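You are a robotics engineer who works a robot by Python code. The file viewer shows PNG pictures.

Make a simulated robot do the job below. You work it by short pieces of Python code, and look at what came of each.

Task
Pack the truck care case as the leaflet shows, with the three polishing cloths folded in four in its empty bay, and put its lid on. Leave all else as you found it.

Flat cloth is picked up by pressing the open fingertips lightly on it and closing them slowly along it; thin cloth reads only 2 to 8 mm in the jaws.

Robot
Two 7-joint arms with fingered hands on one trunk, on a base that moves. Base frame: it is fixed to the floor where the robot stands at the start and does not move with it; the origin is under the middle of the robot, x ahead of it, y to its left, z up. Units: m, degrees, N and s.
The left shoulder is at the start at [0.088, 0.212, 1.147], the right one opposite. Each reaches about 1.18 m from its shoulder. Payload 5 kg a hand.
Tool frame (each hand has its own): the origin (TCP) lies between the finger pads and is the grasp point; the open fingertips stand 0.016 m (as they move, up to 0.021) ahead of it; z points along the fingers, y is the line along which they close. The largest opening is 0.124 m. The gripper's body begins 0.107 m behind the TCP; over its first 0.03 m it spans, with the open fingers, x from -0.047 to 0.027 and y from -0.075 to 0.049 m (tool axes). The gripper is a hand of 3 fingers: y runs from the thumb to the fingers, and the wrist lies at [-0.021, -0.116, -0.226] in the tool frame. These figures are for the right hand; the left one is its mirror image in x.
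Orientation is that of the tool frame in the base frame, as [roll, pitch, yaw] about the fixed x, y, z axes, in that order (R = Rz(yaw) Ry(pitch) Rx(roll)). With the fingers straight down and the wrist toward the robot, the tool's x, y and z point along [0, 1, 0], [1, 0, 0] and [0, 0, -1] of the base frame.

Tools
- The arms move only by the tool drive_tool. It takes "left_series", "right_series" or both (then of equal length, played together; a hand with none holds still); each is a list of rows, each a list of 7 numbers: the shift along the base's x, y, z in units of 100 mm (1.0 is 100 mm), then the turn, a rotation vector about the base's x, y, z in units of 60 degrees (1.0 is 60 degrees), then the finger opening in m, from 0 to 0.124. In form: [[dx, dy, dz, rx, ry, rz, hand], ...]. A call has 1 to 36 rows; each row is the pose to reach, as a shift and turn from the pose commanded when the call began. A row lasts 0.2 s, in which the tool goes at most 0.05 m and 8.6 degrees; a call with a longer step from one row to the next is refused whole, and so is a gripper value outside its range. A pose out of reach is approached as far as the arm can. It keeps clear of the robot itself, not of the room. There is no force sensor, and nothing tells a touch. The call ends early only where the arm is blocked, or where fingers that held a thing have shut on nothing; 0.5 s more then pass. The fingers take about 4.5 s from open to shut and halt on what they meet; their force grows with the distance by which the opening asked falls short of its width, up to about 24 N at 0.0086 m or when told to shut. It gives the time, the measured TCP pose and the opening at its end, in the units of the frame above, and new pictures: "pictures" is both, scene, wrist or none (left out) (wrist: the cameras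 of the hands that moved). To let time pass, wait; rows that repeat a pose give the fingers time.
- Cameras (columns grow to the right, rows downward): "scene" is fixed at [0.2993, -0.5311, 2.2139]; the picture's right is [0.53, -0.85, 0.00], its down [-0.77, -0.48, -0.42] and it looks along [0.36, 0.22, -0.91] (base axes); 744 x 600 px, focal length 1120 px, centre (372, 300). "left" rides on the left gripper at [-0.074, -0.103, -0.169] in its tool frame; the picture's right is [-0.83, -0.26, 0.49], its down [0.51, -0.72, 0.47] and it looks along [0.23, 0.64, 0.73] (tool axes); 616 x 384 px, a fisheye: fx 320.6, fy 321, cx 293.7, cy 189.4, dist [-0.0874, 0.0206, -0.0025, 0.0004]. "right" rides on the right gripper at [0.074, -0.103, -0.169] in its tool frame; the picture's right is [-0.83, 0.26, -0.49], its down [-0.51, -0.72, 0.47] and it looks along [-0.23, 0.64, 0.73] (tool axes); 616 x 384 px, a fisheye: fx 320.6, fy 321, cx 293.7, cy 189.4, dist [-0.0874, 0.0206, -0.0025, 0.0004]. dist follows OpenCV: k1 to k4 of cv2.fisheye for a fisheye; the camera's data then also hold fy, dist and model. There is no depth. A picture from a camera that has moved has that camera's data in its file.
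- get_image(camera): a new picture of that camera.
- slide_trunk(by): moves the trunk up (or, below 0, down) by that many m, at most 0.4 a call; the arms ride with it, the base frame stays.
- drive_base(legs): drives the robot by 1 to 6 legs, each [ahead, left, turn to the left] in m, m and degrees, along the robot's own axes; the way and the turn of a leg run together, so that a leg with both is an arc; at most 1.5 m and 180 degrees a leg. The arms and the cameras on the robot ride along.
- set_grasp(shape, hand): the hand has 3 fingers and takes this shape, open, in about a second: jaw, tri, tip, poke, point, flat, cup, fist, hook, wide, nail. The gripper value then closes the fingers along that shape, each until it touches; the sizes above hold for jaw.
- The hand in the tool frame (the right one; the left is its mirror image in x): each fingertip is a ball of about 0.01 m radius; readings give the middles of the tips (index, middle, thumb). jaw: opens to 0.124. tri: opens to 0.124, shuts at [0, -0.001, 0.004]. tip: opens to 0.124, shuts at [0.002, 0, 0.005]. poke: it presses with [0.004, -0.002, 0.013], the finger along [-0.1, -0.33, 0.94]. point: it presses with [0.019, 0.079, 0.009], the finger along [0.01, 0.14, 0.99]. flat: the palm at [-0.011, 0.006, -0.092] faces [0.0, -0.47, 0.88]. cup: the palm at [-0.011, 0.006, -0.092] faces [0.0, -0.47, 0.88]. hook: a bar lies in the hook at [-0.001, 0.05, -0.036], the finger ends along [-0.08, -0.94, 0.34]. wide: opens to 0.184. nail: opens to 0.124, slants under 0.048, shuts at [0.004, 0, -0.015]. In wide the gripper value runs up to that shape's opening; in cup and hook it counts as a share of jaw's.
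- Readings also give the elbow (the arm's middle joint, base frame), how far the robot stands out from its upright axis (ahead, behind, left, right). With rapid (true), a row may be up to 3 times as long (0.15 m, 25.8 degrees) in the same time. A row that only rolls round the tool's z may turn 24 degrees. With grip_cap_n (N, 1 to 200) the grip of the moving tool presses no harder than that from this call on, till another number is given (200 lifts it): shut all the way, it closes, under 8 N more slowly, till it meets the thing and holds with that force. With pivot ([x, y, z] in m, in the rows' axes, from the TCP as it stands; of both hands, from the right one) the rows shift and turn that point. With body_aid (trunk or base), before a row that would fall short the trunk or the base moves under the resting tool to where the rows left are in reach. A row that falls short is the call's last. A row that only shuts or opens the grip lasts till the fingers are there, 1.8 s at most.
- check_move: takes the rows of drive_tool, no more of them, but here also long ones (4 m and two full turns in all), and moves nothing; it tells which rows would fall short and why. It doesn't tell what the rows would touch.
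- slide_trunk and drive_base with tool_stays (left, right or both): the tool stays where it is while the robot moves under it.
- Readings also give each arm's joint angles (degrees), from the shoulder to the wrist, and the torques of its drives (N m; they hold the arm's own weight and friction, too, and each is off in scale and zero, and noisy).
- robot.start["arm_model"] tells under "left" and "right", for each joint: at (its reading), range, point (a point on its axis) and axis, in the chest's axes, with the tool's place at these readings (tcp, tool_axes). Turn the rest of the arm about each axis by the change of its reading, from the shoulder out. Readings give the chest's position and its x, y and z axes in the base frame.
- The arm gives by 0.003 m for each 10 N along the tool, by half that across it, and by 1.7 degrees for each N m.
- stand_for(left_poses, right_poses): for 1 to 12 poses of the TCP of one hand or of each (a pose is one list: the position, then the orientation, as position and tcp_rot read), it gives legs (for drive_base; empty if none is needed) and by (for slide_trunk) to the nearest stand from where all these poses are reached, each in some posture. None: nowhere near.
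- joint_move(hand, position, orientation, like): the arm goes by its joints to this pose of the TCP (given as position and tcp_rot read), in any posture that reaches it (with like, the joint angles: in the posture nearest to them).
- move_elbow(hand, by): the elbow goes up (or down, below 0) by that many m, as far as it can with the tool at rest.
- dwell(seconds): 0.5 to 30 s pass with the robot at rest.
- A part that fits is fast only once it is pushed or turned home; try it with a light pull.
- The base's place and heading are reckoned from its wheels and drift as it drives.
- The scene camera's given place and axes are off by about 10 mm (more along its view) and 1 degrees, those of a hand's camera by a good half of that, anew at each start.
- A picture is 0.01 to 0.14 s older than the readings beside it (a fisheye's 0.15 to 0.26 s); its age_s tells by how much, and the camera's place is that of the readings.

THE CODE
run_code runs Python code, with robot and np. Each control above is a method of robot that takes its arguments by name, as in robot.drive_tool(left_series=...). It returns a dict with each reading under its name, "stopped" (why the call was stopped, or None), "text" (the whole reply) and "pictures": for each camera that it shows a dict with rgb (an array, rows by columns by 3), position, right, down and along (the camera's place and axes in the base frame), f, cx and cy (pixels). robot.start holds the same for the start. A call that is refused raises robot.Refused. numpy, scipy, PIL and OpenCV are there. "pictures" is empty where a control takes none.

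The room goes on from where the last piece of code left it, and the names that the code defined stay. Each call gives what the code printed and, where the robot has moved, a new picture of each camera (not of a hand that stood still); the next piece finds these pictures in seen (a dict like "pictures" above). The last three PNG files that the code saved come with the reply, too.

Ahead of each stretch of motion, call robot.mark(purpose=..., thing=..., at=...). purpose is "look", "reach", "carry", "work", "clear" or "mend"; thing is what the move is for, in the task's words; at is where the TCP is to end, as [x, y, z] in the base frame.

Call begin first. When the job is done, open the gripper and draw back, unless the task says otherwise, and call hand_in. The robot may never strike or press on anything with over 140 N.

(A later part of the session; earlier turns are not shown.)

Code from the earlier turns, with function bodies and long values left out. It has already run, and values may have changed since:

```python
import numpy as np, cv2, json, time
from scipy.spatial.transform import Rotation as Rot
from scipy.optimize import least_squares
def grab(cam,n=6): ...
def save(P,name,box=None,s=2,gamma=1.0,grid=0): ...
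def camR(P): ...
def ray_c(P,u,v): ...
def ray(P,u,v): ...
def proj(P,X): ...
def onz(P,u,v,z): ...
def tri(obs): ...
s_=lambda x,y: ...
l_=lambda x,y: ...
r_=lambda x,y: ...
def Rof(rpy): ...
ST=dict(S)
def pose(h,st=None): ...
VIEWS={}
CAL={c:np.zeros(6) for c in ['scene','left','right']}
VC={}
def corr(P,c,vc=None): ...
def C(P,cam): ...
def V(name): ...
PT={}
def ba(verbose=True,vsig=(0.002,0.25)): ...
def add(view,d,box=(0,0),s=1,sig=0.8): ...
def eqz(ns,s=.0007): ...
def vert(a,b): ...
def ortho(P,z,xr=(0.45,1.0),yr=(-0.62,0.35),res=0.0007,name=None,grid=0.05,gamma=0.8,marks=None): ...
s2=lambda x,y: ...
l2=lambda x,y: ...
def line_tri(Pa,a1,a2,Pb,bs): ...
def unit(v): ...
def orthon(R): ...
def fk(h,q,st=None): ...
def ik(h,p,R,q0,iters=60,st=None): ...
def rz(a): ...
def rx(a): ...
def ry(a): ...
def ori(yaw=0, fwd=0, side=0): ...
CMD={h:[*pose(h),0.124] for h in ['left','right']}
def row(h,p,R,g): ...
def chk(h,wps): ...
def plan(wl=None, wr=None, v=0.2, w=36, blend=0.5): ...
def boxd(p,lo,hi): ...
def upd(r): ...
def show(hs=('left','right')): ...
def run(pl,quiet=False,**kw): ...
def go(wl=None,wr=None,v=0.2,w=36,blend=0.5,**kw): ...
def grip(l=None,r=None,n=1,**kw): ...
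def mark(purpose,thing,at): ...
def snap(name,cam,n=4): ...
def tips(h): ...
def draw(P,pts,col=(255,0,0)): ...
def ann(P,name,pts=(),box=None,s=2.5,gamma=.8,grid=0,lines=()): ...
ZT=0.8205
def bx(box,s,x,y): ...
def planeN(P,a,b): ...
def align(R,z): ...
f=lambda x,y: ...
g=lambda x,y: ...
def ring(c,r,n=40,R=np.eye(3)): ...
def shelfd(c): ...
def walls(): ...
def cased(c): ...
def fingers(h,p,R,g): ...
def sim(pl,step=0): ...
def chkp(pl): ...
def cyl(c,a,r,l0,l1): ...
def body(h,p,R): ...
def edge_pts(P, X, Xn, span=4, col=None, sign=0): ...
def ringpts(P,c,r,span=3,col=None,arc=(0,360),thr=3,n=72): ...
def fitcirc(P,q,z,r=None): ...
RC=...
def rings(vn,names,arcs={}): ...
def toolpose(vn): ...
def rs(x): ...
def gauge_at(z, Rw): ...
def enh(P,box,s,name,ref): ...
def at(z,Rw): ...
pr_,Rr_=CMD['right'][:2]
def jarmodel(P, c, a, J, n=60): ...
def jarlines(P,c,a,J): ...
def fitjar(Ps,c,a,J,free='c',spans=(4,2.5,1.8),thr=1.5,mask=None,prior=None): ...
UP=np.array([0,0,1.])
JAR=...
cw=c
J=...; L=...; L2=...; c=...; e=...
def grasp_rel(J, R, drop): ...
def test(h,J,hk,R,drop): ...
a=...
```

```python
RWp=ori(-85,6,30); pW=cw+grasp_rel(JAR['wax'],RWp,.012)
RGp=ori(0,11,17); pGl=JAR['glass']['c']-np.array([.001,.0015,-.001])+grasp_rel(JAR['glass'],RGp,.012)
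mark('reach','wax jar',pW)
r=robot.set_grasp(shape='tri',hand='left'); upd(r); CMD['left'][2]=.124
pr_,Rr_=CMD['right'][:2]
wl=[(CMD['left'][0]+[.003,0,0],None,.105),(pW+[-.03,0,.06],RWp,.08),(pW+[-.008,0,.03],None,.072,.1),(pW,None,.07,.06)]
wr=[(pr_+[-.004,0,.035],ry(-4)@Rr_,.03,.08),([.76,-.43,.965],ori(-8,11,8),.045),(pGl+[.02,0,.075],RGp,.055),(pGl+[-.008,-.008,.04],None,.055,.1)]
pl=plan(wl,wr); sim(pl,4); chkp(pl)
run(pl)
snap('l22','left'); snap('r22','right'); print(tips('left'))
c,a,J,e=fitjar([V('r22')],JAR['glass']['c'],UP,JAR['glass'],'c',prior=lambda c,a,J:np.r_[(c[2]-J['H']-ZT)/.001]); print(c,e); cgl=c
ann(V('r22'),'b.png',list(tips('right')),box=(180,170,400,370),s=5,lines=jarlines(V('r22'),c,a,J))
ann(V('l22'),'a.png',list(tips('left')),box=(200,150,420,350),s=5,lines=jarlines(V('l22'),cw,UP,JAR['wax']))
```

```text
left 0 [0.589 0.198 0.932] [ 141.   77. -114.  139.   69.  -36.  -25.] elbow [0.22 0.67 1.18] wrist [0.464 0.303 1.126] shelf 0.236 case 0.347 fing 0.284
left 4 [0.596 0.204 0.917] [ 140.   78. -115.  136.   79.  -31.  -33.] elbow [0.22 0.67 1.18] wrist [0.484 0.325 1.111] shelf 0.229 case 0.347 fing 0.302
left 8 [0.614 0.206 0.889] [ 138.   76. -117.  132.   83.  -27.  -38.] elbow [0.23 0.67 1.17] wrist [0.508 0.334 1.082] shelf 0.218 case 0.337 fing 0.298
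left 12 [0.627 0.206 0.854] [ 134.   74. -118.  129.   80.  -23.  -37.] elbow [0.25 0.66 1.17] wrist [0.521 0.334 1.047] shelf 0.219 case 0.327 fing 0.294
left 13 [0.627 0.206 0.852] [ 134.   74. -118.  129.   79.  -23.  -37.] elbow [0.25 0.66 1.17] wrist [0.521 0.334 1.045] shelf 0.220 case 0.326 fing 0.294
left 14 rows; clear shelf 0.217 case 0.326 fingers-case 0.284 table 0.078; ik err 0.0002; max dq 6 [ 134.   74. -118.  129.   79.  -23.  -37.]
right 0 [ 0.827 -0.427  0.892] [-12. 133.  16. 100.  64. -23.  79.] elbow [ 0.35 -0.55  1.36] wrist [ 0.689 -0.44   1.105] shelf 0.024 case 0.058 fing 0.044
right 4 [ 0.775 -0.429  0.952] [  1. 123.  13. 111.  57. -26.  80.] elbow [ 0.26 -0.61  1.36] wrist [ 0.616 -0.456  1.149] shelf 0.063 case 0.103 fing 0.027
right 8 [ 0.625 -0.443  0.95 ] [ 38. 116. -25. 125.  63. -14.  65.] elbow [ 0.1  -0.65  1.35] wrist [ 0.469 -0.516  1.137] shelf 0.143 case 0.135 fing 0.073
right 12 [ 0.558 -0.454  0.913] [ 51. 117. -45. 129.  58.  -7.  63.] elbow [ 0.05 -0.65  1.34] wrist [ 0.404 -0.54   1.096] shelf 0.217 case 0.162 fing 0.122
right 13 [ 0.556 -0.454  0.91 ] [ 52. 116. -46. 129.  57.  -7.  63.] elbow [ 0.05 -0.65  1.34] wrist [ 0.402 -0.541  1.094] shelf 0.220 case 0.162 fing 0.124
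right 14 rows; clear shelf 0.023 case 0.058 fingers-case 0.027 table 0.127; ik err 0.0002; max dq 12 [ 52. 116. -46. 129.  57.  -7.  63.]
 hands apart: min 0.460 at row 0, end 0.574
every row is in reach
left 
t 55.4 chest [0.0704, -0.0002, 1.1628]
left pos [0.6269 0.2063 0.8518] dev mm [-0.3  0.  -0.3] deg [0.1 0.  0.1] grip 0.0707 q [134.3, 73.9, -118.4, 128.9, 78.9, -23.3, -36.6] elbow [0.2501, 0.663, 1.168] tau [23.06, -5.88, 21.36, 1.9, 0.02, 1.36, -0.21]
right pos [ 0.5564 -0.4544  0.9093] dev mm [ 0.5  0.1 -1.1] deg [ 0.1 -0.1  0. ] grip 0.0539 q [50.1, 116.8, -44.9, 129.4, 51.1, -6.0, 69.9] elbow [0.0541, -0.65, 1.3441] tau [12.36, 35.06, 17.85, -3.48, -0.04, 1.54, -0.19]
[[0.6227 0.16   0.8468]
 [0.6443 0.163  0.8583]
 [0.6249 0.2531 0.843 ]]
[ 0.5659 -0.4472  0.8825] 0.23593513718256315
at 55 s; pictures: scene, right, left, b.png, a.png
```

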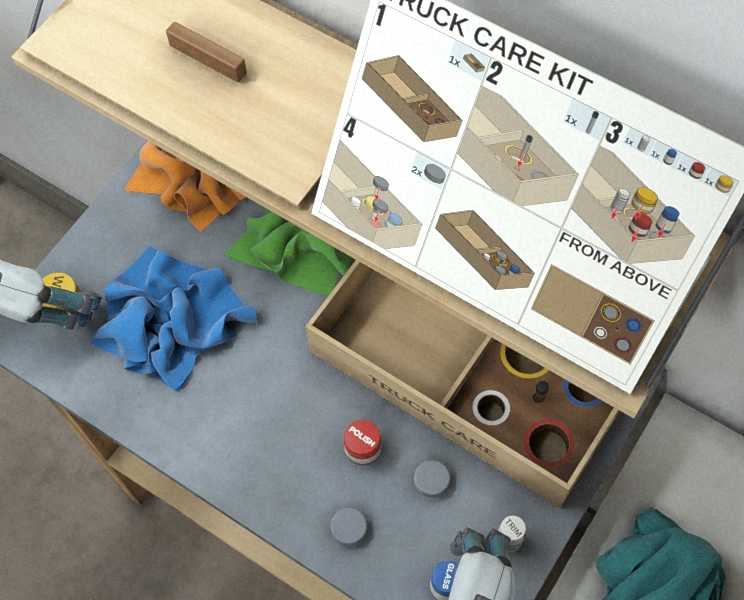

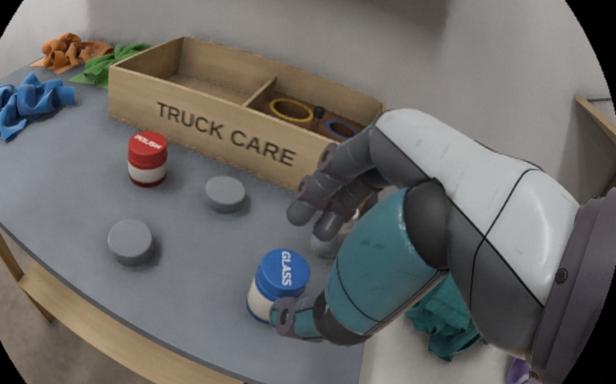

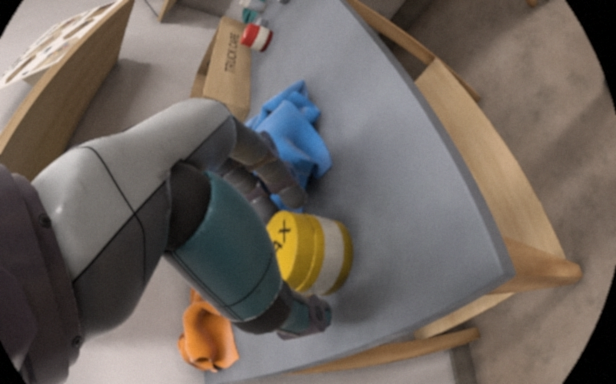

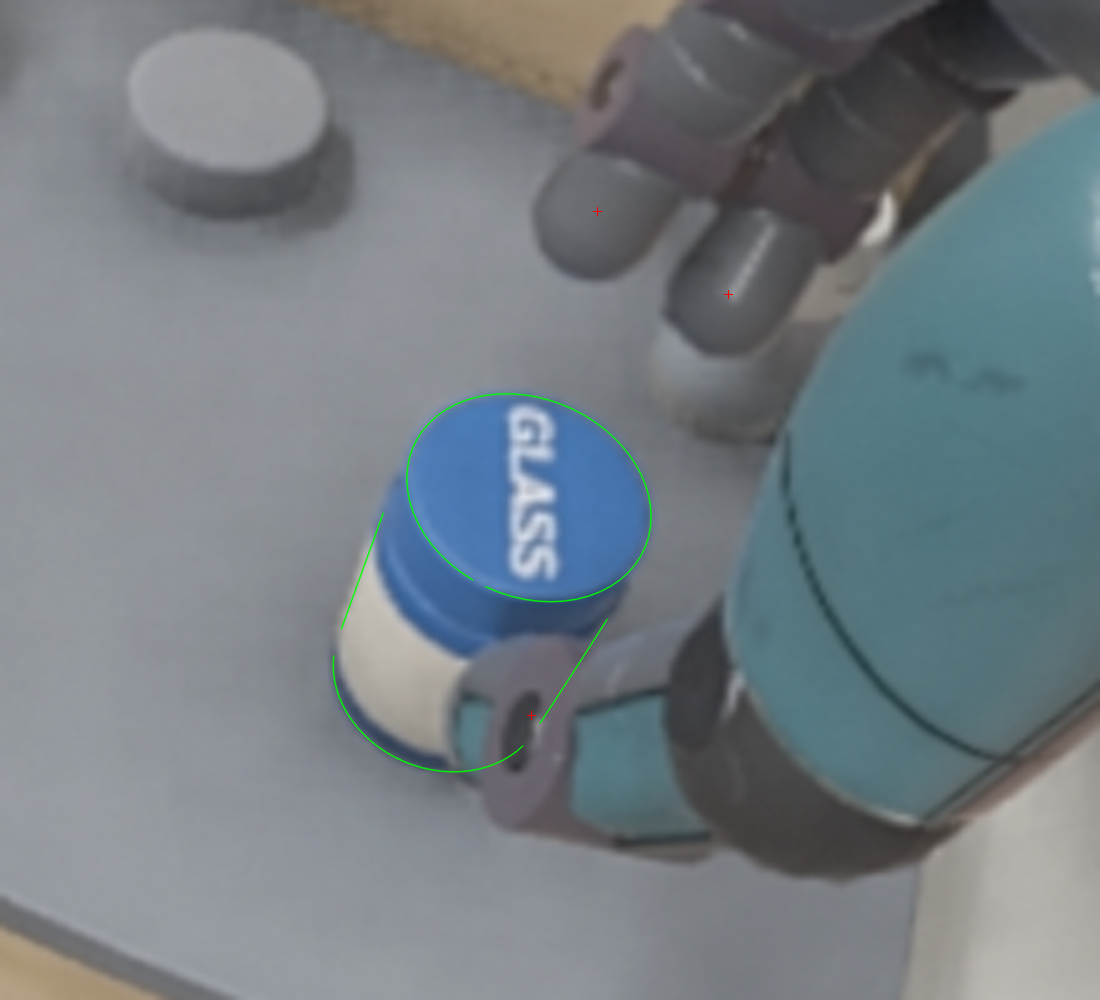

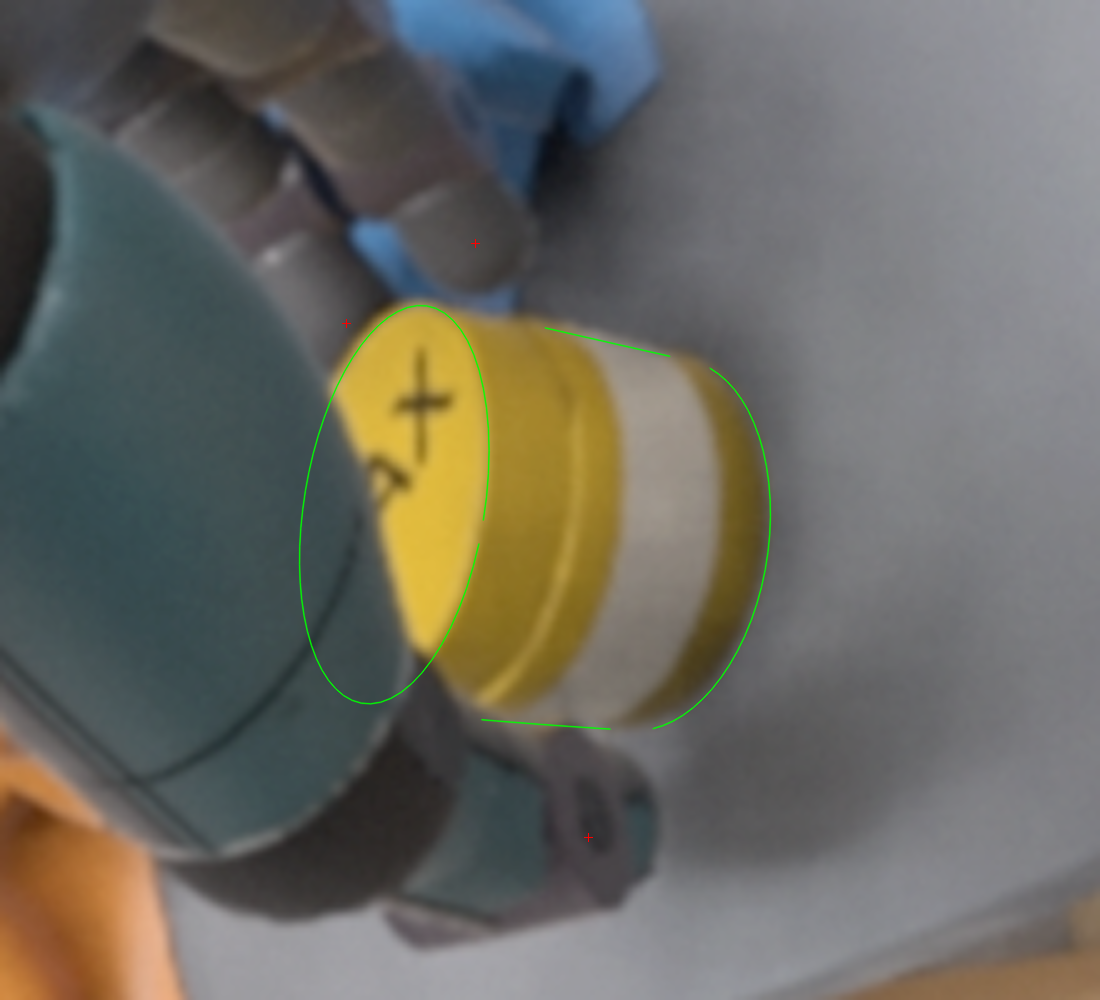

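```python
pGl=cgl+grasp_rel(JAR['glass'],RGp,.012)
pl=plan([(None,None,0.),(None,None,0.)],[(pGl+[-.002,-.002,.02],None,.054,.06),(pGl,None,.052,.05)],blend=.3)
pl['left']=[(p,R,0.) for p,R,g in pl['left']]
run(pl,grip_cap_n=12)
print(ST['left_fingertips'])
mark('carry','wax jar',[.88,-.383,.875])
go([(CMD['left'][0]+[0,0,.06],None,0.,.1)],blend=.4)
snap('l23','left'); print(ST['left_fingertips'])
P=V('l23')
def nothumb(h):
    # image region not hidden by the own thumb
    def m(ip,u,k):
        if h=='left': return u[:,0]>np.interp(u[:,1],[170,228,285,330],[222,270,288,300])
        return u[:,0]<np.interp(u[:,1],[185,240,290,330],[385,338,318,305])
    return m
c,a,J,e=fitjar([P],cw+[0,0,.06],UP,JAR['wax'],'ca',mask=nothumb('left')); print(c,a,e)
ann(P,'a.png',list(tips('left')),box=(200,150,420,350),s=5,lines=jarlines(P,c,a,J))
```

```text
t 57.1 chest [0.0703, 0.0001, 1.1628]
left pos [0.627  0.2065 0.8521] dev mm [-0.2  0.2  0. ] deg [0.1 0.  0.1] grip 0.0483 q [134.3, 73.9, -118.3, 128.9, 79.0, -23.3, -36.6] elbow [0.2501, 0.663, 1.168] tau [23.04, -7.65, 21.33, 2.13, 0.0, 1.64, -0.17]
right pos [ 0.563  -0.4487  0.8695] dev mm [-0.3 -0.3 -0.2] deg [ 0.1 -0.1 -0.1] grip 0.0535 q [54.5, 109.8, -49.6, 128.3, 46.1, -10.4, 69.9] elbow [0.058, -0.6709, 1.2871] tau [12.92, 34.75, 18.5, -1.59, -0.22, 1.34, -0.29]
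[[-0.0121, 0.0327, 0.005], [0.013, 0.0318, 0.0041], [-0.0003, -0.0355, 0.0034]]
t 58.5 chest [0.0703, 0.0001, 1.1628]
left pos [0.6274 0.2063 0.9121] dev mm [0.2 0.  0. ] deg [0.  0.  0.1] grip 0.047 q [138.1, 75.4, -113.7, 130.3, 86.8, -29.4, -39.3] elbow [0.238, 0.6671, 1.178] tau [22.14, -7.94, 20.61, 0.49, -0.15, 1.45, -0.15]
[[-0.0121, 0.0327, 0.005], [0.0123, 0.0311, 0.0045], [-0.0003, -0.0355, 0.0034]]
[0.6292 0.2031 0.9235] [-0.0181  0.0065  0.9998] 0.14215688007523364
at 58 s; pictures: scene, right, left, a.png
```

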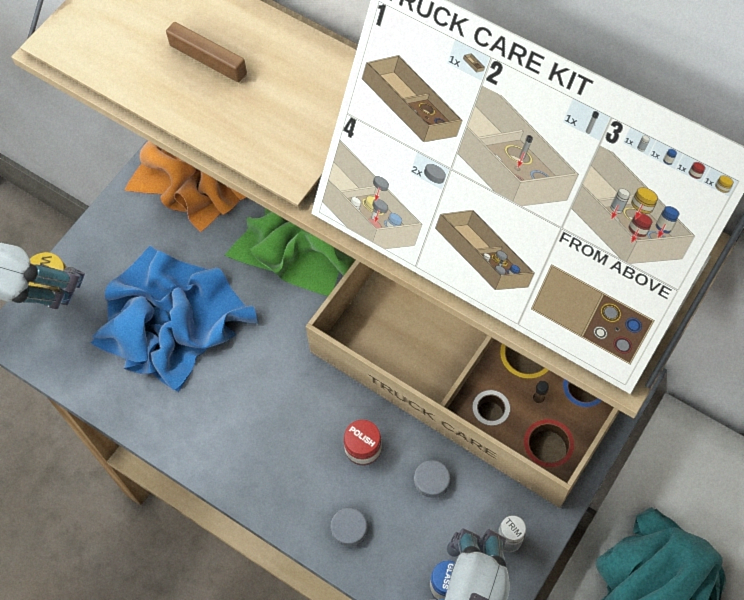

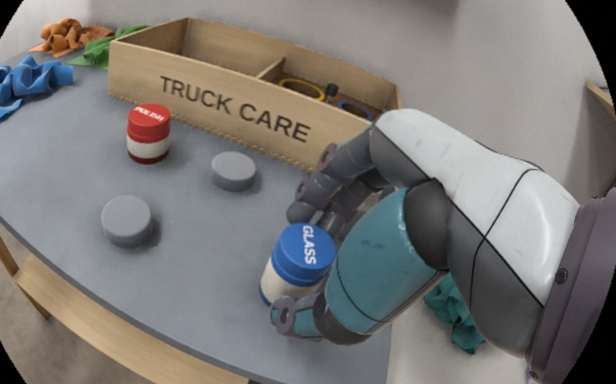

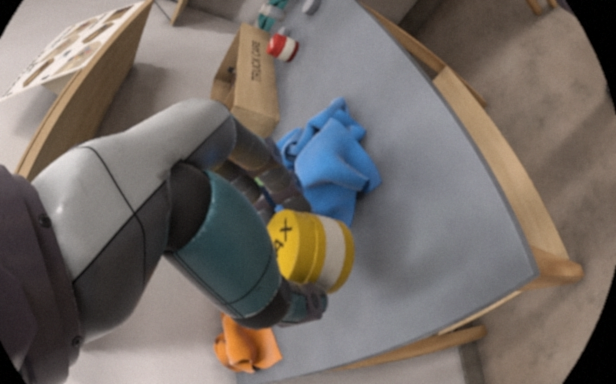

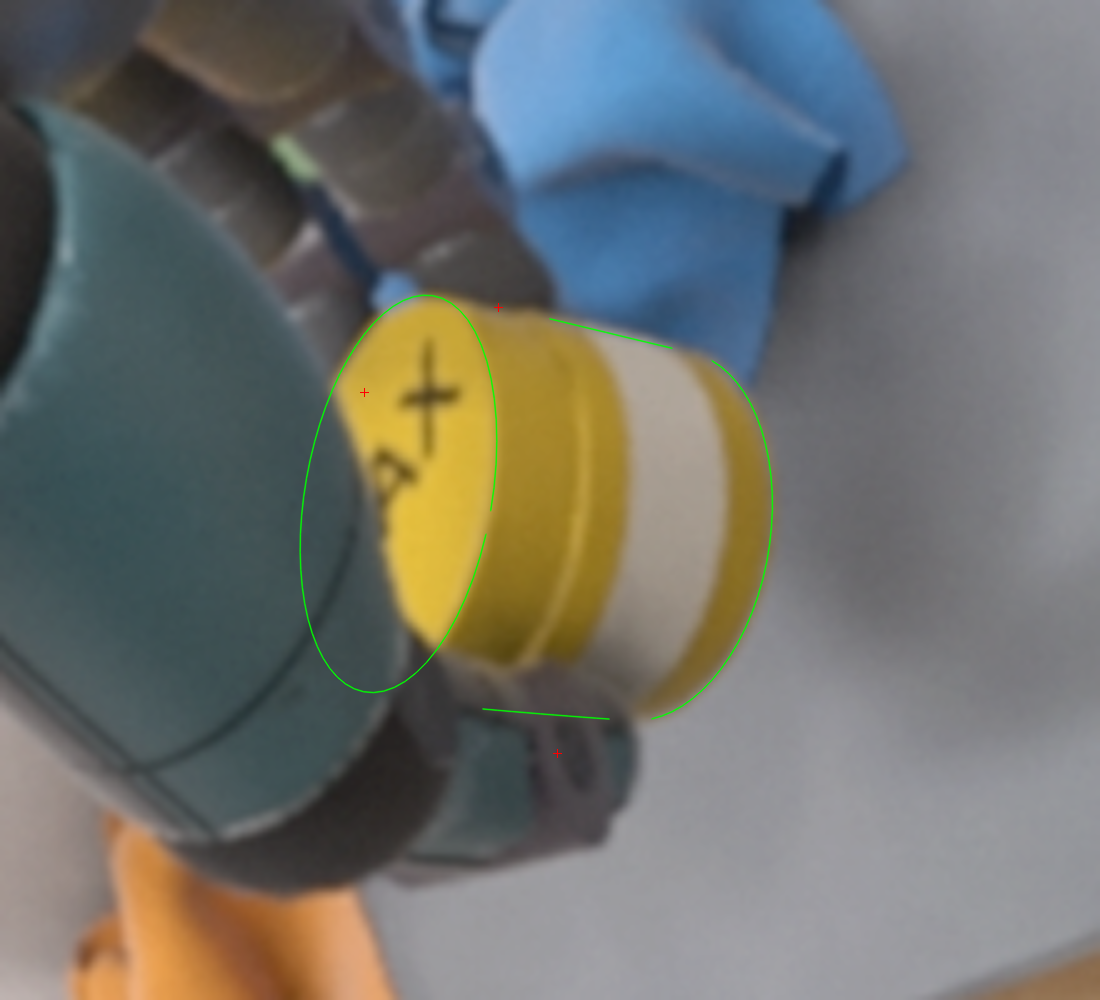

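```python
HELD={}
def hold(h,vn,c,a,J):
    p,R=toolpose(vn); HELD[h]=dict(b=R.T@(c-a*J['H']-p),a=R.T@a,J=J)
def upright(h,R):
    a=R@HELD[h]['a']; v=np.cross(a,UP)
    return Rot.from_rotvec(unit(v)*np.arctan2(np.linalg.norm(v),a[2])).as_matrix()@R
def put(h,b,R,v=None):
    w=(np.array(b,float)-R@HELD[h]['b'],R,0.)
    return w+(v,) if v else w
def heldclear(h,pl):
    H=HELD[h]; m=9;g=9
    for p,R,_ in pl[h]:
        X=ring(p+R@H['b'],H['J']['rb'],24); m=min(m,cased(X).min()); g=min(g,np.hypot(np.linalg.norm(X[:,:2]-PT['hole'][:2],axis=1)-.008,np.maximum(0,X[:,2]-.895)).min())
    print(' held clear of walls %.3f, of gauge %.3f'%(m,g))
hold('left','l23',c,a,JAR['wax'])
RWi=upright('left',ori(-47,6,30))
Y=PT['yellow']
wl=[put('left',[.66,.08,.925],upright('left',ori(-72,6,30))),put('left',[.76,-.17,.927],RWi),put('left',[.81,-.25,.918],RWi),put('left',[.858,-.33,.893],RWi,.15),put('left',[Y[0]-.004,Y[1]+.004,.886],RWi,.1),put('left',[Y[0],Y[1],.864],RWi,.06)]
pl=plan(wl); sim(pl,3); heldclear('left',pl); chkp(pl)
```

```text
left 0 [0.629 0.199 0.915] [ 138.   74. -114.  131.   84.  -29.  -35.] elbow [0.25 0.66 1.18] wrist [0.522 0.325 1.108] shelf 0.197 case 0.328 fing 0.313
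left 3 [0.652 0.106 0.948] [ 137.   61. -108.  132.   59.  -39.    5.] elbow [0.35 0.61 1.21] wrist [0.527 0.212 1.143] shelf 0.165 case 0.245 fing 0.227
left 6 [ 0.692 -0.004  0.958] [ 134.   42. -102.  126.   47.  -54.   30.] elbow [0.46 0.51 1.22] wrist [0.55  0.076 1.154] shelf 0.126 case 0.152 fing 0.122
left 9 [ 0.735 -0.115  0.959] [ 132.   24. -100.  113.   45.  -66.   43.] elbow [0.53 0.37 1.22] wrist [ 0.581 -0.064  1.154] shelf 0.094 case 0.105 fing 0.036
left 12 [ 0.789 -0.221  0.953] [130.   9. -99.  96.  46. -68.  44.] elbow [0.56 0.25 1.21] wrist [ 0.63  -0.184  1.149] shelf 0.057 case 0.098 fing 0.046
left 15 [ 0.838 -0.302  0.934] [128.  -2. -99.  78.  47. -64.  39.] elbow [0.56 0.16 1.19] wrist [ 0.68  -0.265  1.129] shelf 0.020 case 0.082 fing 0.041
left 18 [ 0.868 -0.363  0.92 ] [126. -11. -99.  63.  49. -60.  34.] elbow [0.55 0.08 1.17] wrist [ 0.71  -0.327  1.116] shelf 0.004 case 0.084 fing 0.031
left 21 [ 0.878 -0.383  0.899] [ 124.  -15. -100.   56.   49.  -57.   33.] elbow [0.54 0.05 1.15] wrist [ 0.72  -0.346  1.094] shelf 0.017 case 0.070 fing 0.027
left 22 [ 0.879 -0.383  0.896] [ 123.  -15. -100.   56.   49.  -57.   33.] elbow [0.54 0.05 1.15] wrist [ 0.72  -0.347  1.092] shelf 0.019 case 0.068 fing 0.026
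left 23 rows; clear shelf 0.004 case 0.068 fingers-case 0.026 table 0.123; ik err 0.0002; max dq 16 [ 123.  -15. -100.   56.   49.  -57.   33.]
 hands apart: min 0.091 at row 22, end 0.091
 held clear of walls 0.009, of gauge 0.028
every row is in reach
left
at 58 s; pictures: scene
```

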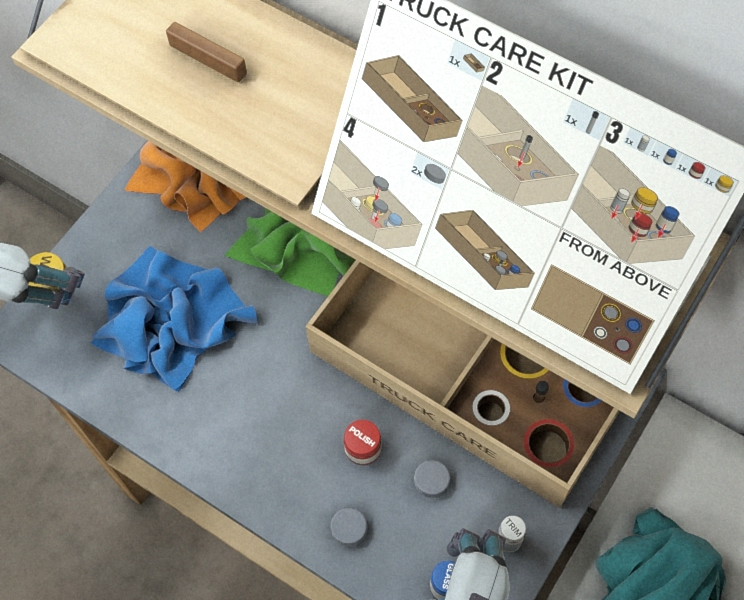

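```python
X,e=tri([(V('r18'),506/2.5-.5,367/2.5-.5),(V('r14'),*bx((250,40),4,701,200)),(V('l0'),*bx((200,0),3.6,1032,180))]); print('divider top back',X,e)
ctr,ex,ey=walls(); print((X-ctr)@ex,(X-ctr)@ey)
Rt=ry(-7)@RWi
wl=[put('left',[.66,.08,.925],upright('left',ori(-72,6,30))),put('left',[.76,-.17,.927],RWi),put('left',[.81,-.25,.918],Rt),put('left',[.85,-.33,.895],Rt,.15),put('left',[Y[0]-.008,Y[1]+.003,.888],Rt,.1),put('left',[Y[0]-.002,Y[1],.864],RWi,.06)]
pl=plan(wl); sim(pl); heldclear('left',pl)
```

```text
divider top back [ 0.9341 -0.3366  0.8782] [array([0.5, 0.5]), array([-0.4,  0.2]), array([-0.1, -0.2])]
0.09609984648246504 -0.005944276528112448
left 24 rows; clear shelf 0.020 case 0.067 fingers-case 0.027 table 0.123; ik err 0.0001; max dq 16 [123. -15. -99.  56.  48. -58.  33.]
 hands apart: min 0.080 at row 20, end 0.090
 held clear of walls 0.011, of gauge 0.026
at 58 s; pictures: none, as the robot has not moved
```

```python
run(pl)
snap('l24','left',6); snap('s24','scene'); snap('r24','right')
P=V('l24'); p,R=toolpose('l24'); H=HELD['left']; a0=R@H['a']; c0=p+R@H['b']+a0*H['J']['H']
c,a,J,e=fitjar([P],c0,a0,JAR['wax'],'ca',mask=nothumb('left'),spans=(2.5,1.8,1.5)); print(c0,c,a,e,'bottom',c-a*J['H'])
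RL_=[ring(PT[k],RC[k][0]) for k in RC]
ann(P,'a.png',box=(200,120,450,360),s=5,lines=jarlines(P,c,a,J)+RL_)
ann(V('s24'),'b.png',box=(440,300,620,480),s=5,lines=jarlines(V('s24'),c,a,J)+RL_)
ann(V('r24'),'c.png',box=(220,20,400,140),s=6,lines=jarlines(V('r24'),c,a,J)+RL_)
```

```text
t 63.7 chest [0.0704, 0.0, 1.1628]
left pos [ 0.8759 -0.3833  0.8959] dev mm [-0.8  0.2 -0.4] deg [-0.2  0.  -0.3] grip 0.047 q [116.7, -14.1, -88.9, 56.8, 39.0, -62.2, 27.3] elbow [0.5401, 0.06, 1.1041] tau [41.28, -4.25, 19.65, 1.62, -1.17, 0.92, -0.27]
[ 0.8795 -0.3846  0.9073] [ 0.8783 -0.3842  0.9084] [0.0333 0.0148 0.9993] 0.21642258161644512 bottom [ 0.8768 -0.3849  0.8647]
at 64 s; pictures: scene, left, a.png, b.png, c.png
```

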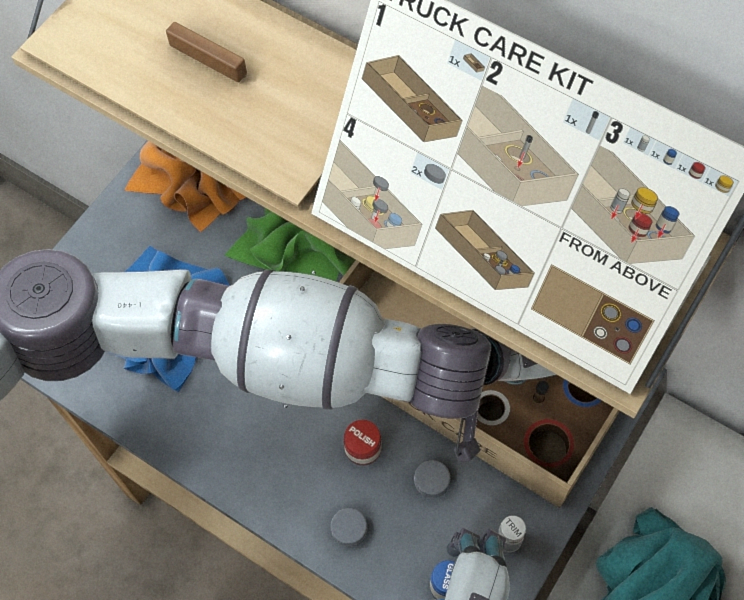

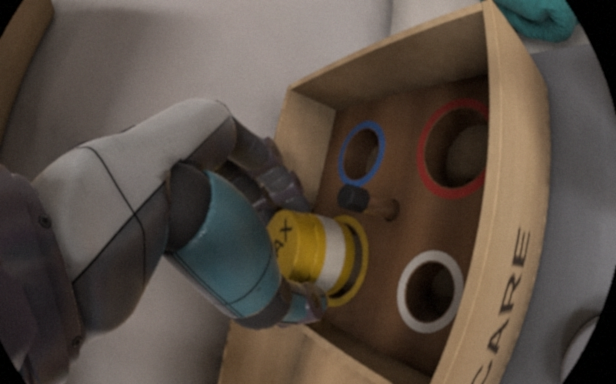

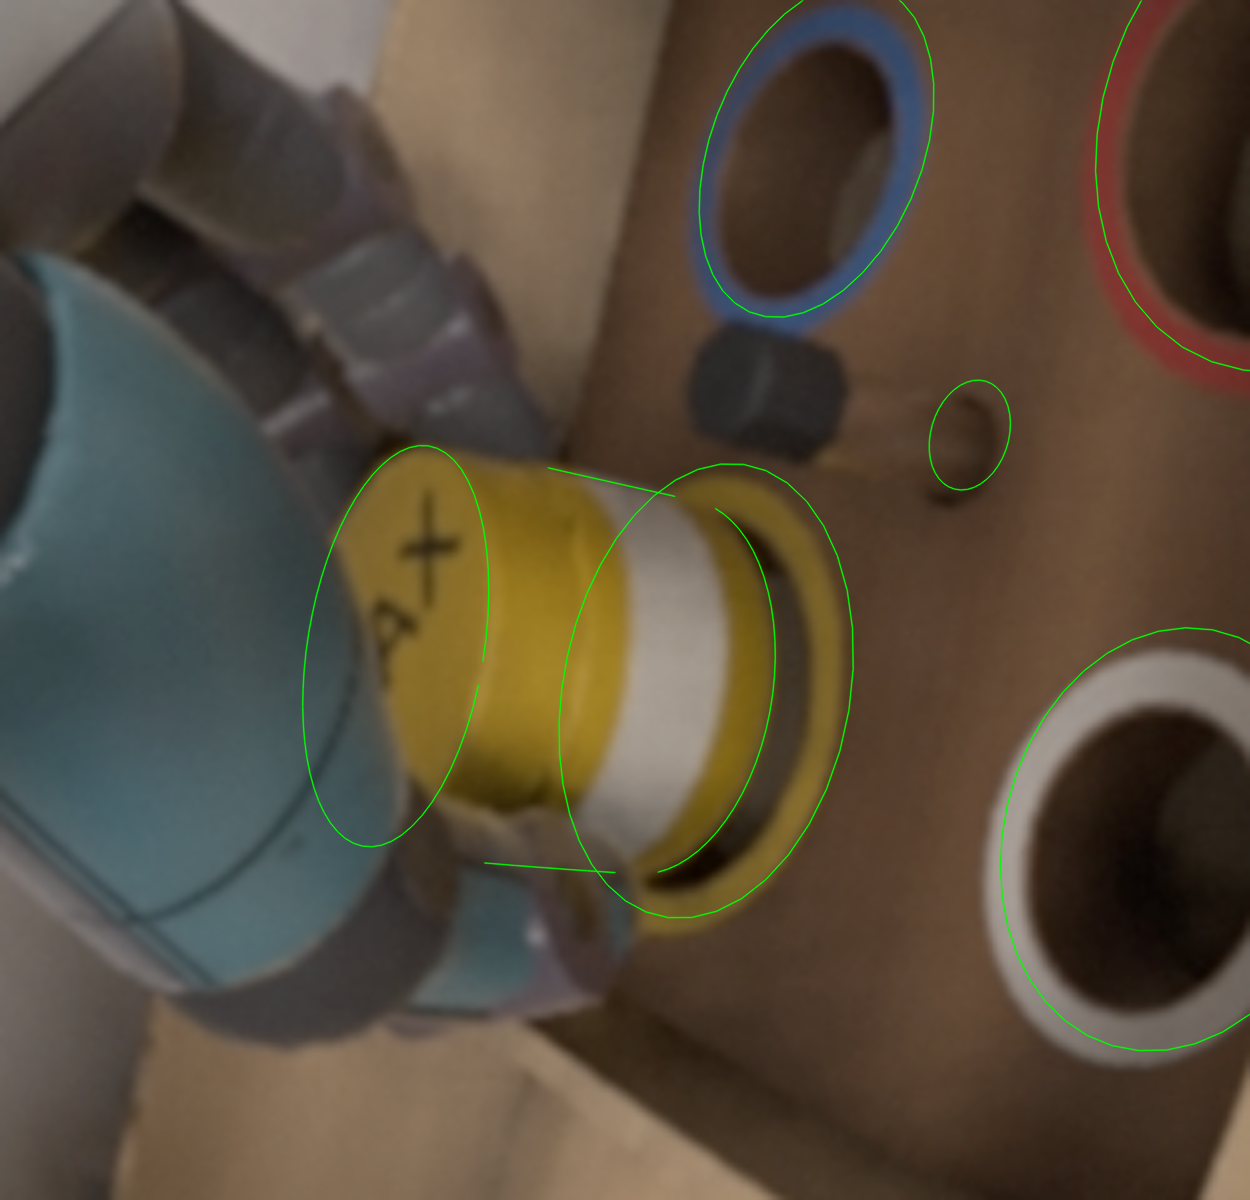

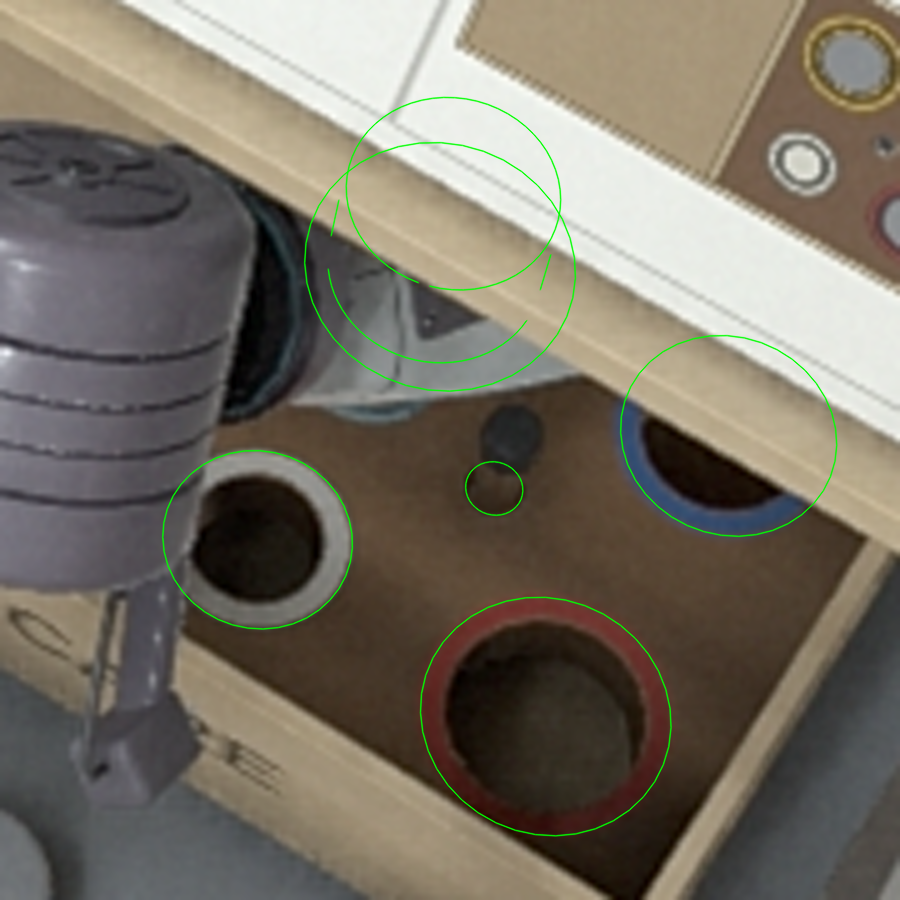

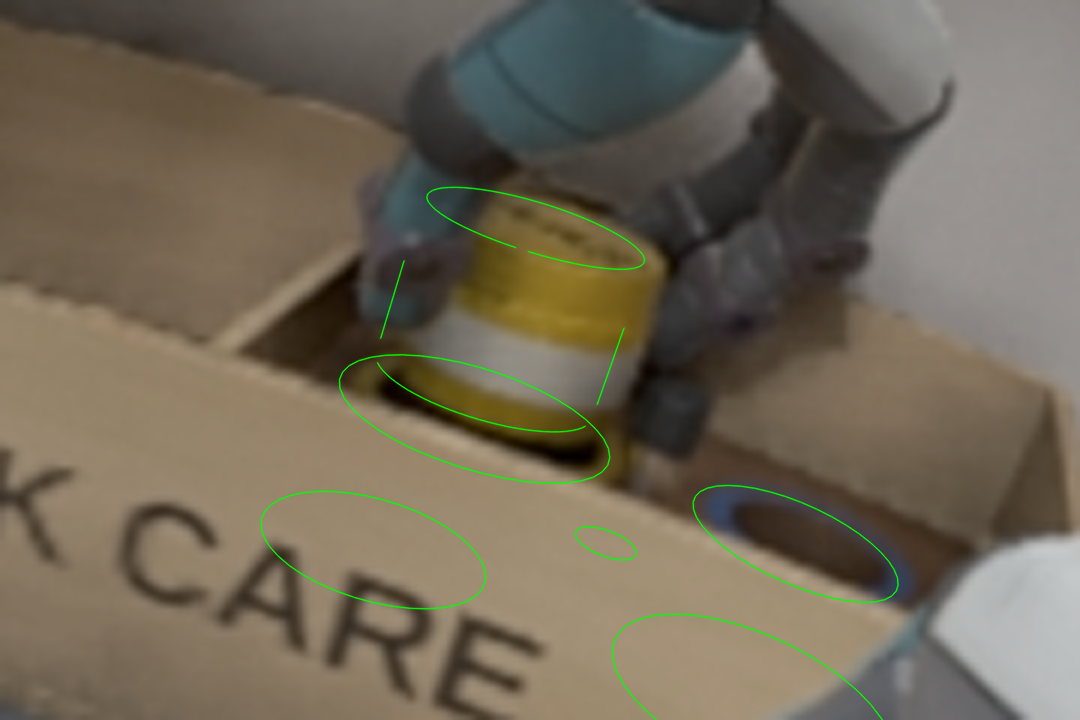

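```python
RC['yellow']=(.0362,[1,-.2,1]); RC['white']=(.0242,[1,-.1,-.2]); RC['red']=(.032,[0,1,0]); RC['blue']=(.0283,[0,0,-1])
RC['yellow']=(.0362,[.6,-.4,1])
def localize(vn,names,spans=(6,3,2),thr=1.2,mask=None):
    cam,P0=VIEWS[vn][:2]; vc=VC.get(vn,np.zeros(6)).copy()
    t=np.radians(np.arange(0,360,5)); d=np.stack([np.cos(t),np.sin(t),0*t],1)
    for sp in spans:
        P=corr(P0,CAL[cam],vc); D=[]
        for k in names:
            X=PT[k]+RC[k][0]*d; q,m=edge_pts(P,X,PT[k]+(RC[k][0]-.002)*d,sp,RC[k][1]); u=proj(P,X)
            tt=np.gradient(u,axis=0); tt/=np.linalg.norm(tt,axis=1)[:,None]; ok=m>max(thr,.35*np.percentile(m,85))
            if mask: ok&=mask(0,u,k)
            D.append((X[ok],q[ok],np.stack([-tt[:,1],tt[:,0]],1)[ok]))
        X,q,nn=[np.concatenate([x[i] for x in D]) for i in range(3)]
        so=least_squares(lambda x:np.r_[((proj(corr(P0,CAL[cam],x),X)-q)*nn).sum(1),x[:3]/.006,x[3:]/np.radians(.4)],vc,loss='cauchy',f_scale=.4,x_scale=.002); vc=so.x
    VC[vn]=vc; print(vn,'vc mm',(vc[:3]*1000).round(1),np.degrees(vc[3:]).round(2),'err',np.median(np.abs(so.fun)).round(2),[len(x[0]) for x in D])
def refit(h,vn,free='ca',spans=(2.5,1.8,1.5),box=None,mask=None):
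    P=V(vn); p,R=toolpose(vn); H=HELD[h]; a0=R@H['a']; c0=p+R@H['b']+a0*H['J']['H']
    pr=lambda c,a,J:np.r_[(c-c0)/.002,(a-a0)/.04]
    c,a,J,e=fitjar([P],c0,a0,H['J'],free,mask=mask or nothumb(h),spans=spans,prior=pr); hold(h,vn,c,a,J)
    print('held: bottom',c-a*J['H'],'moved in hand mm',((c-c0)*1000).round(1),'tilt',np.degrees(a[:2]).round(1),'err %.2f'%e)
    ann(P,'a.png',box=box or ((200,120,450,360) if h=='left' else (170,160,400,384)),s=5,lines=jarlines(P,c,a,J)+[ring(PT[k],RC[k][0]) for k in RC])
    return c-a*J['H'],a
def told(h,vn,w):
    # a waypoint in the common frame -> told frame, by the offset seen in view vn
    p,R=toolpose(vn); pt,Rt=pose(h,VIEWS[vn][2])
    return (w[0]-(p-pt),Rt@R.T@w[1])+tuple(w[2:])
localize('l24',['yellow','white','red','blue'],mask=lambda i,u,k:(u[:,0]>335) if k=='yellow' else np.ones(len(u),bool))
b,a=refit('left','l24'); print('off mm',(b-PT['yellow'])*1000)
```

```text
l24 vc mm [-2.  -1.2 -0.4] [-0.47 -0.1  -0.11] err 0.2 [36, 64, 56, 72]
held: bottom [ 0.8752 -0.3876  0.8644] moved in hand mm [-1.1  0.3  1. ] tilt [1.9 1.3] err 0.23
off mm [-7.0988 -2.7615 11.1605]
at 64 s; pictures: a.png
```

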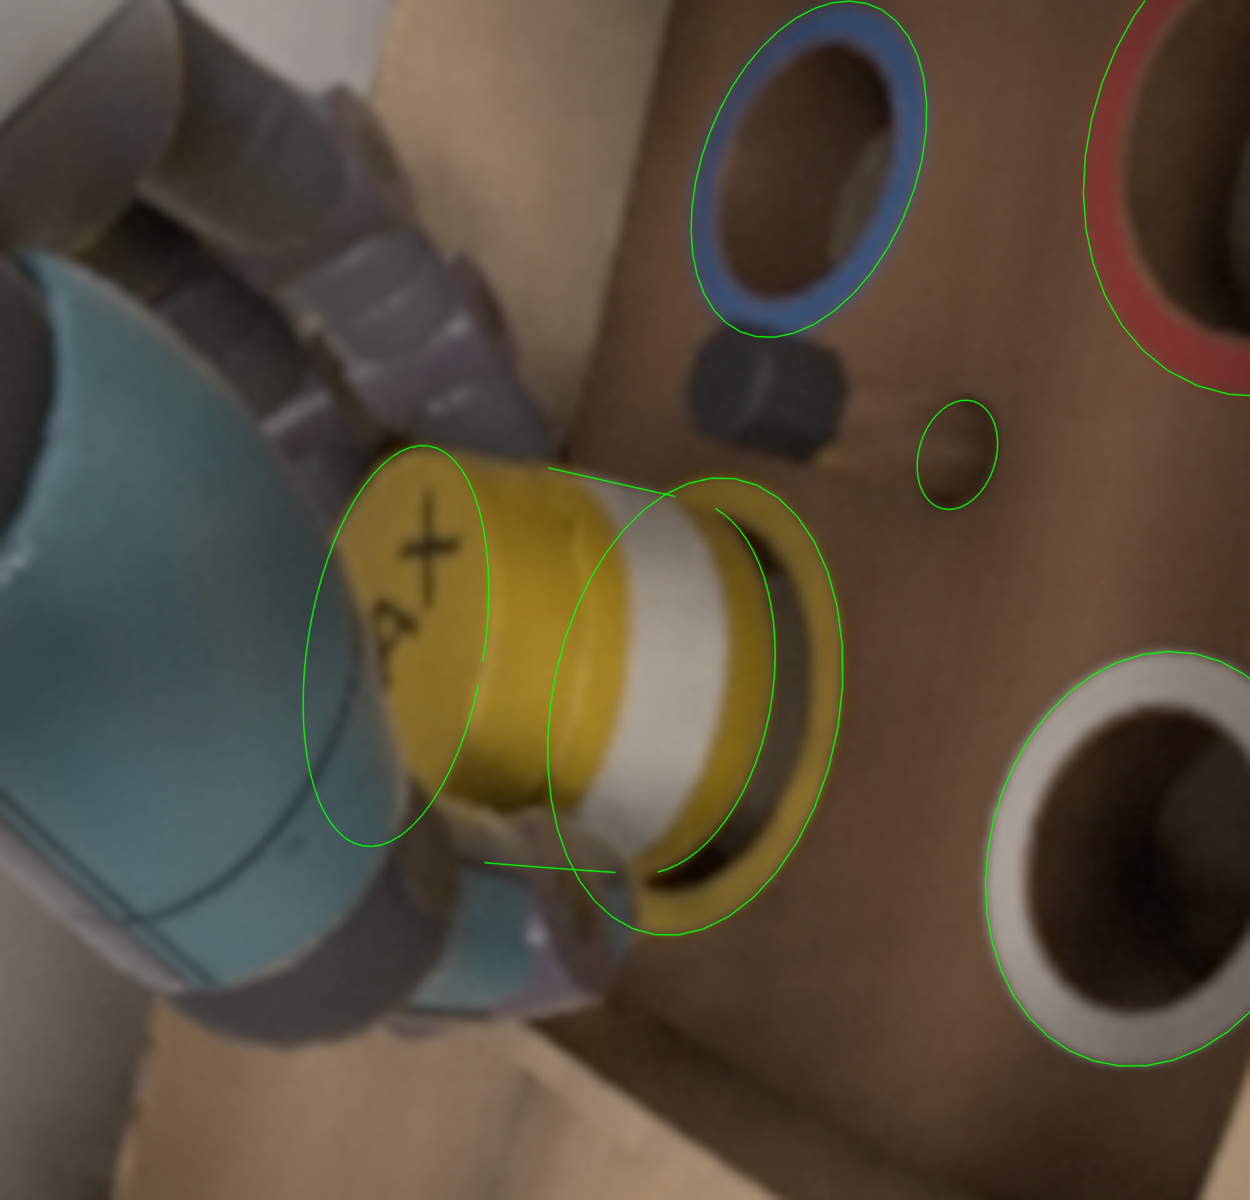

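```python
Y=PT['yellow']; Ru=upright('left',toolpose('l24')[1])
w=told('left','l24',put('left',[Y[0],Y[1],Y[2]+.003],Ru,.025))
go([(w[0]+[0,0,.004],w[1],0.,.025),w],blend=.2)
snap('l25','left',6); VC['l25']=VC['l24'].copy()
localize('l25',['yellow','white','red','blue'],spans=(3,2),mask=lambda i,u,k:(u[:,0]>335) if k=='yellow' else np.ones(len(u),bool))
b,a=refit('left','l25'); print('off mm',(b-PT['yellow'])*1000)
```

```text
t 65.0 chest [0.0704, -0.0001, 1.1628]
left pos [ 0.8824 -0.381   0.8878] dev mm [0.4 0.3 0.1] deg [-0.  -0.1  0. ] grip 0.047 q [116.3, -14.5, -90.2, 56.2, 36.7, -61.7, 27.8] elbow [0.538, 0.057, 1.0999] tau [41.29, -5.04, 20.15, 0.41, -1.2, 0.96, -0.19]
l25 vc mm [-1.9 -0.8  0.4] [-0.45  0.11 -0.23] err 0.19 [35, 58, 53, 70]
held: bottom [ 0.8829 -0.385   0.8562] moved in hand mm [-0.6 -0.3 -0.3] tilt [-1.2  0.3] err 0.22
off mm [ 0.5738 -0.1806  2.885 ]
at 65 s; pictures: scene, left, a.png
```

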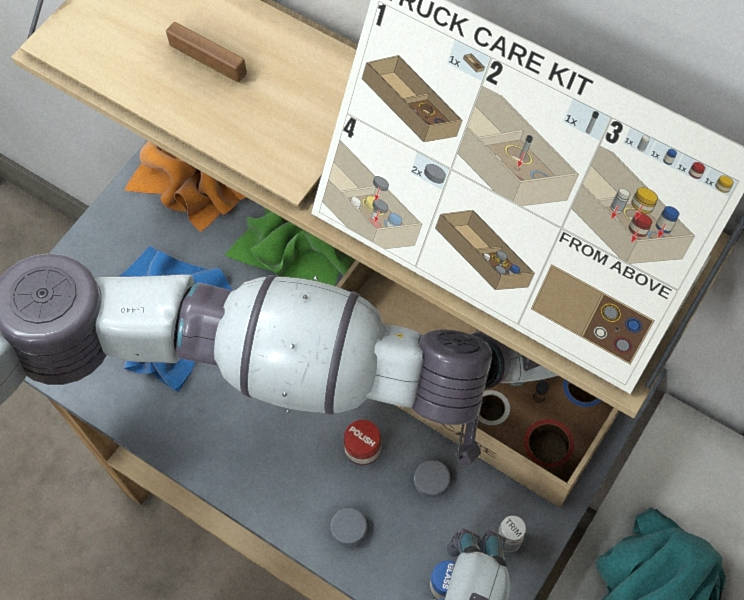

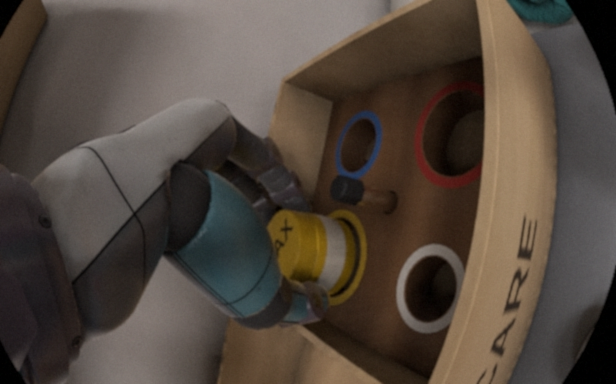

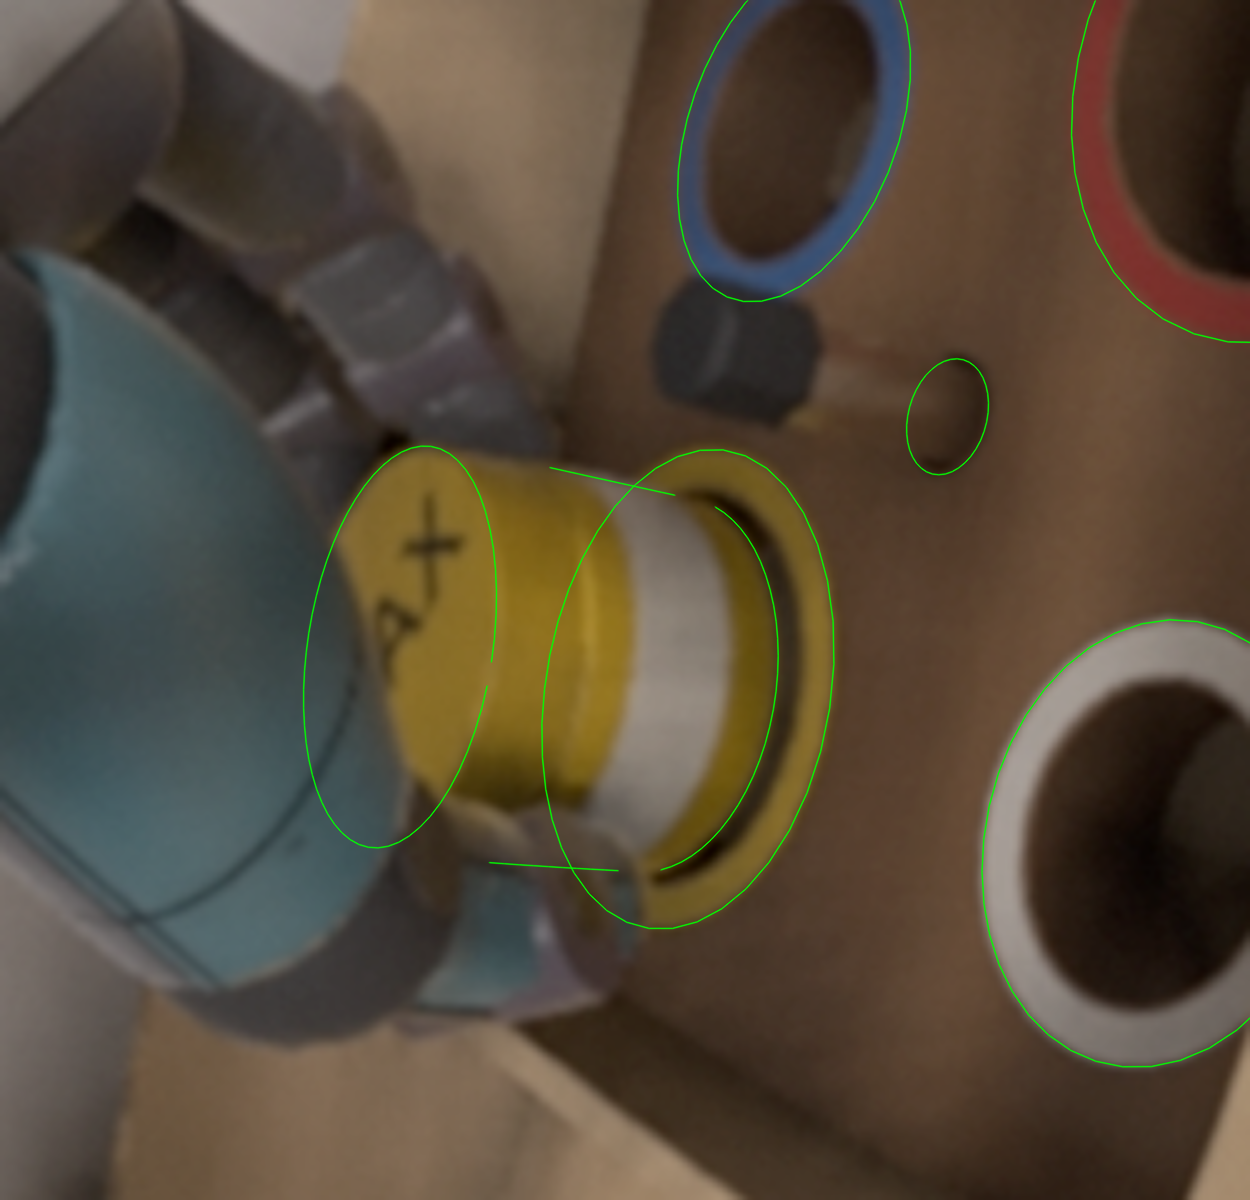

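```python
go([(CMD['left'][0]+[-.0003,0,-.014],None,0.,.025)],blend=.2)
snap('l26','left',6); VC['l26']=VC['l25'].copy()
localize('l26',['yellow','white','red','blue'],spans=(3,2),mask=lambda i,u,k:(u[:,0]>335) if k=='yellow' else np.ones(len(u),bool))
b,a=refit('left','l26',mask=lambda i,u,k:nothumb('left')(i,u,k)&(k!=1)); print('off mm',(b-PT['yellow'])*1000)
```

```text
t 66.1 chest [0.0703, 0.0, 1.163]
left pos [ 0.8813 -0.3813  0.8746] dev mm [-0.4 -0.   0.9] deg [-0.  -0.1  0. ] grip 0.0466 q [115.9, -14.6, -91.6, 55.9, 36.6, -60.8, 28.8] elbow [0.538, 0.0568, 1.096] tau [42.26, -4.34, 20.07, 1.77, -1.17, 0.55, -0.26]
l26 vc mm [-1.7 -0.7  1.3] [-0.47  0.01 -0.28] err 0.22 [23, 50, 48, 71]
held: bottom [ 0.8827 -0.3851  0.8439] moved in hand mm [-0.1  0.3 -0.3] tilt [-2.3  0.4] err 0.20
off mm [ 0.4339 -0.3289 -9.3848]
at 66 s; pictures: scene, left, a.png
```

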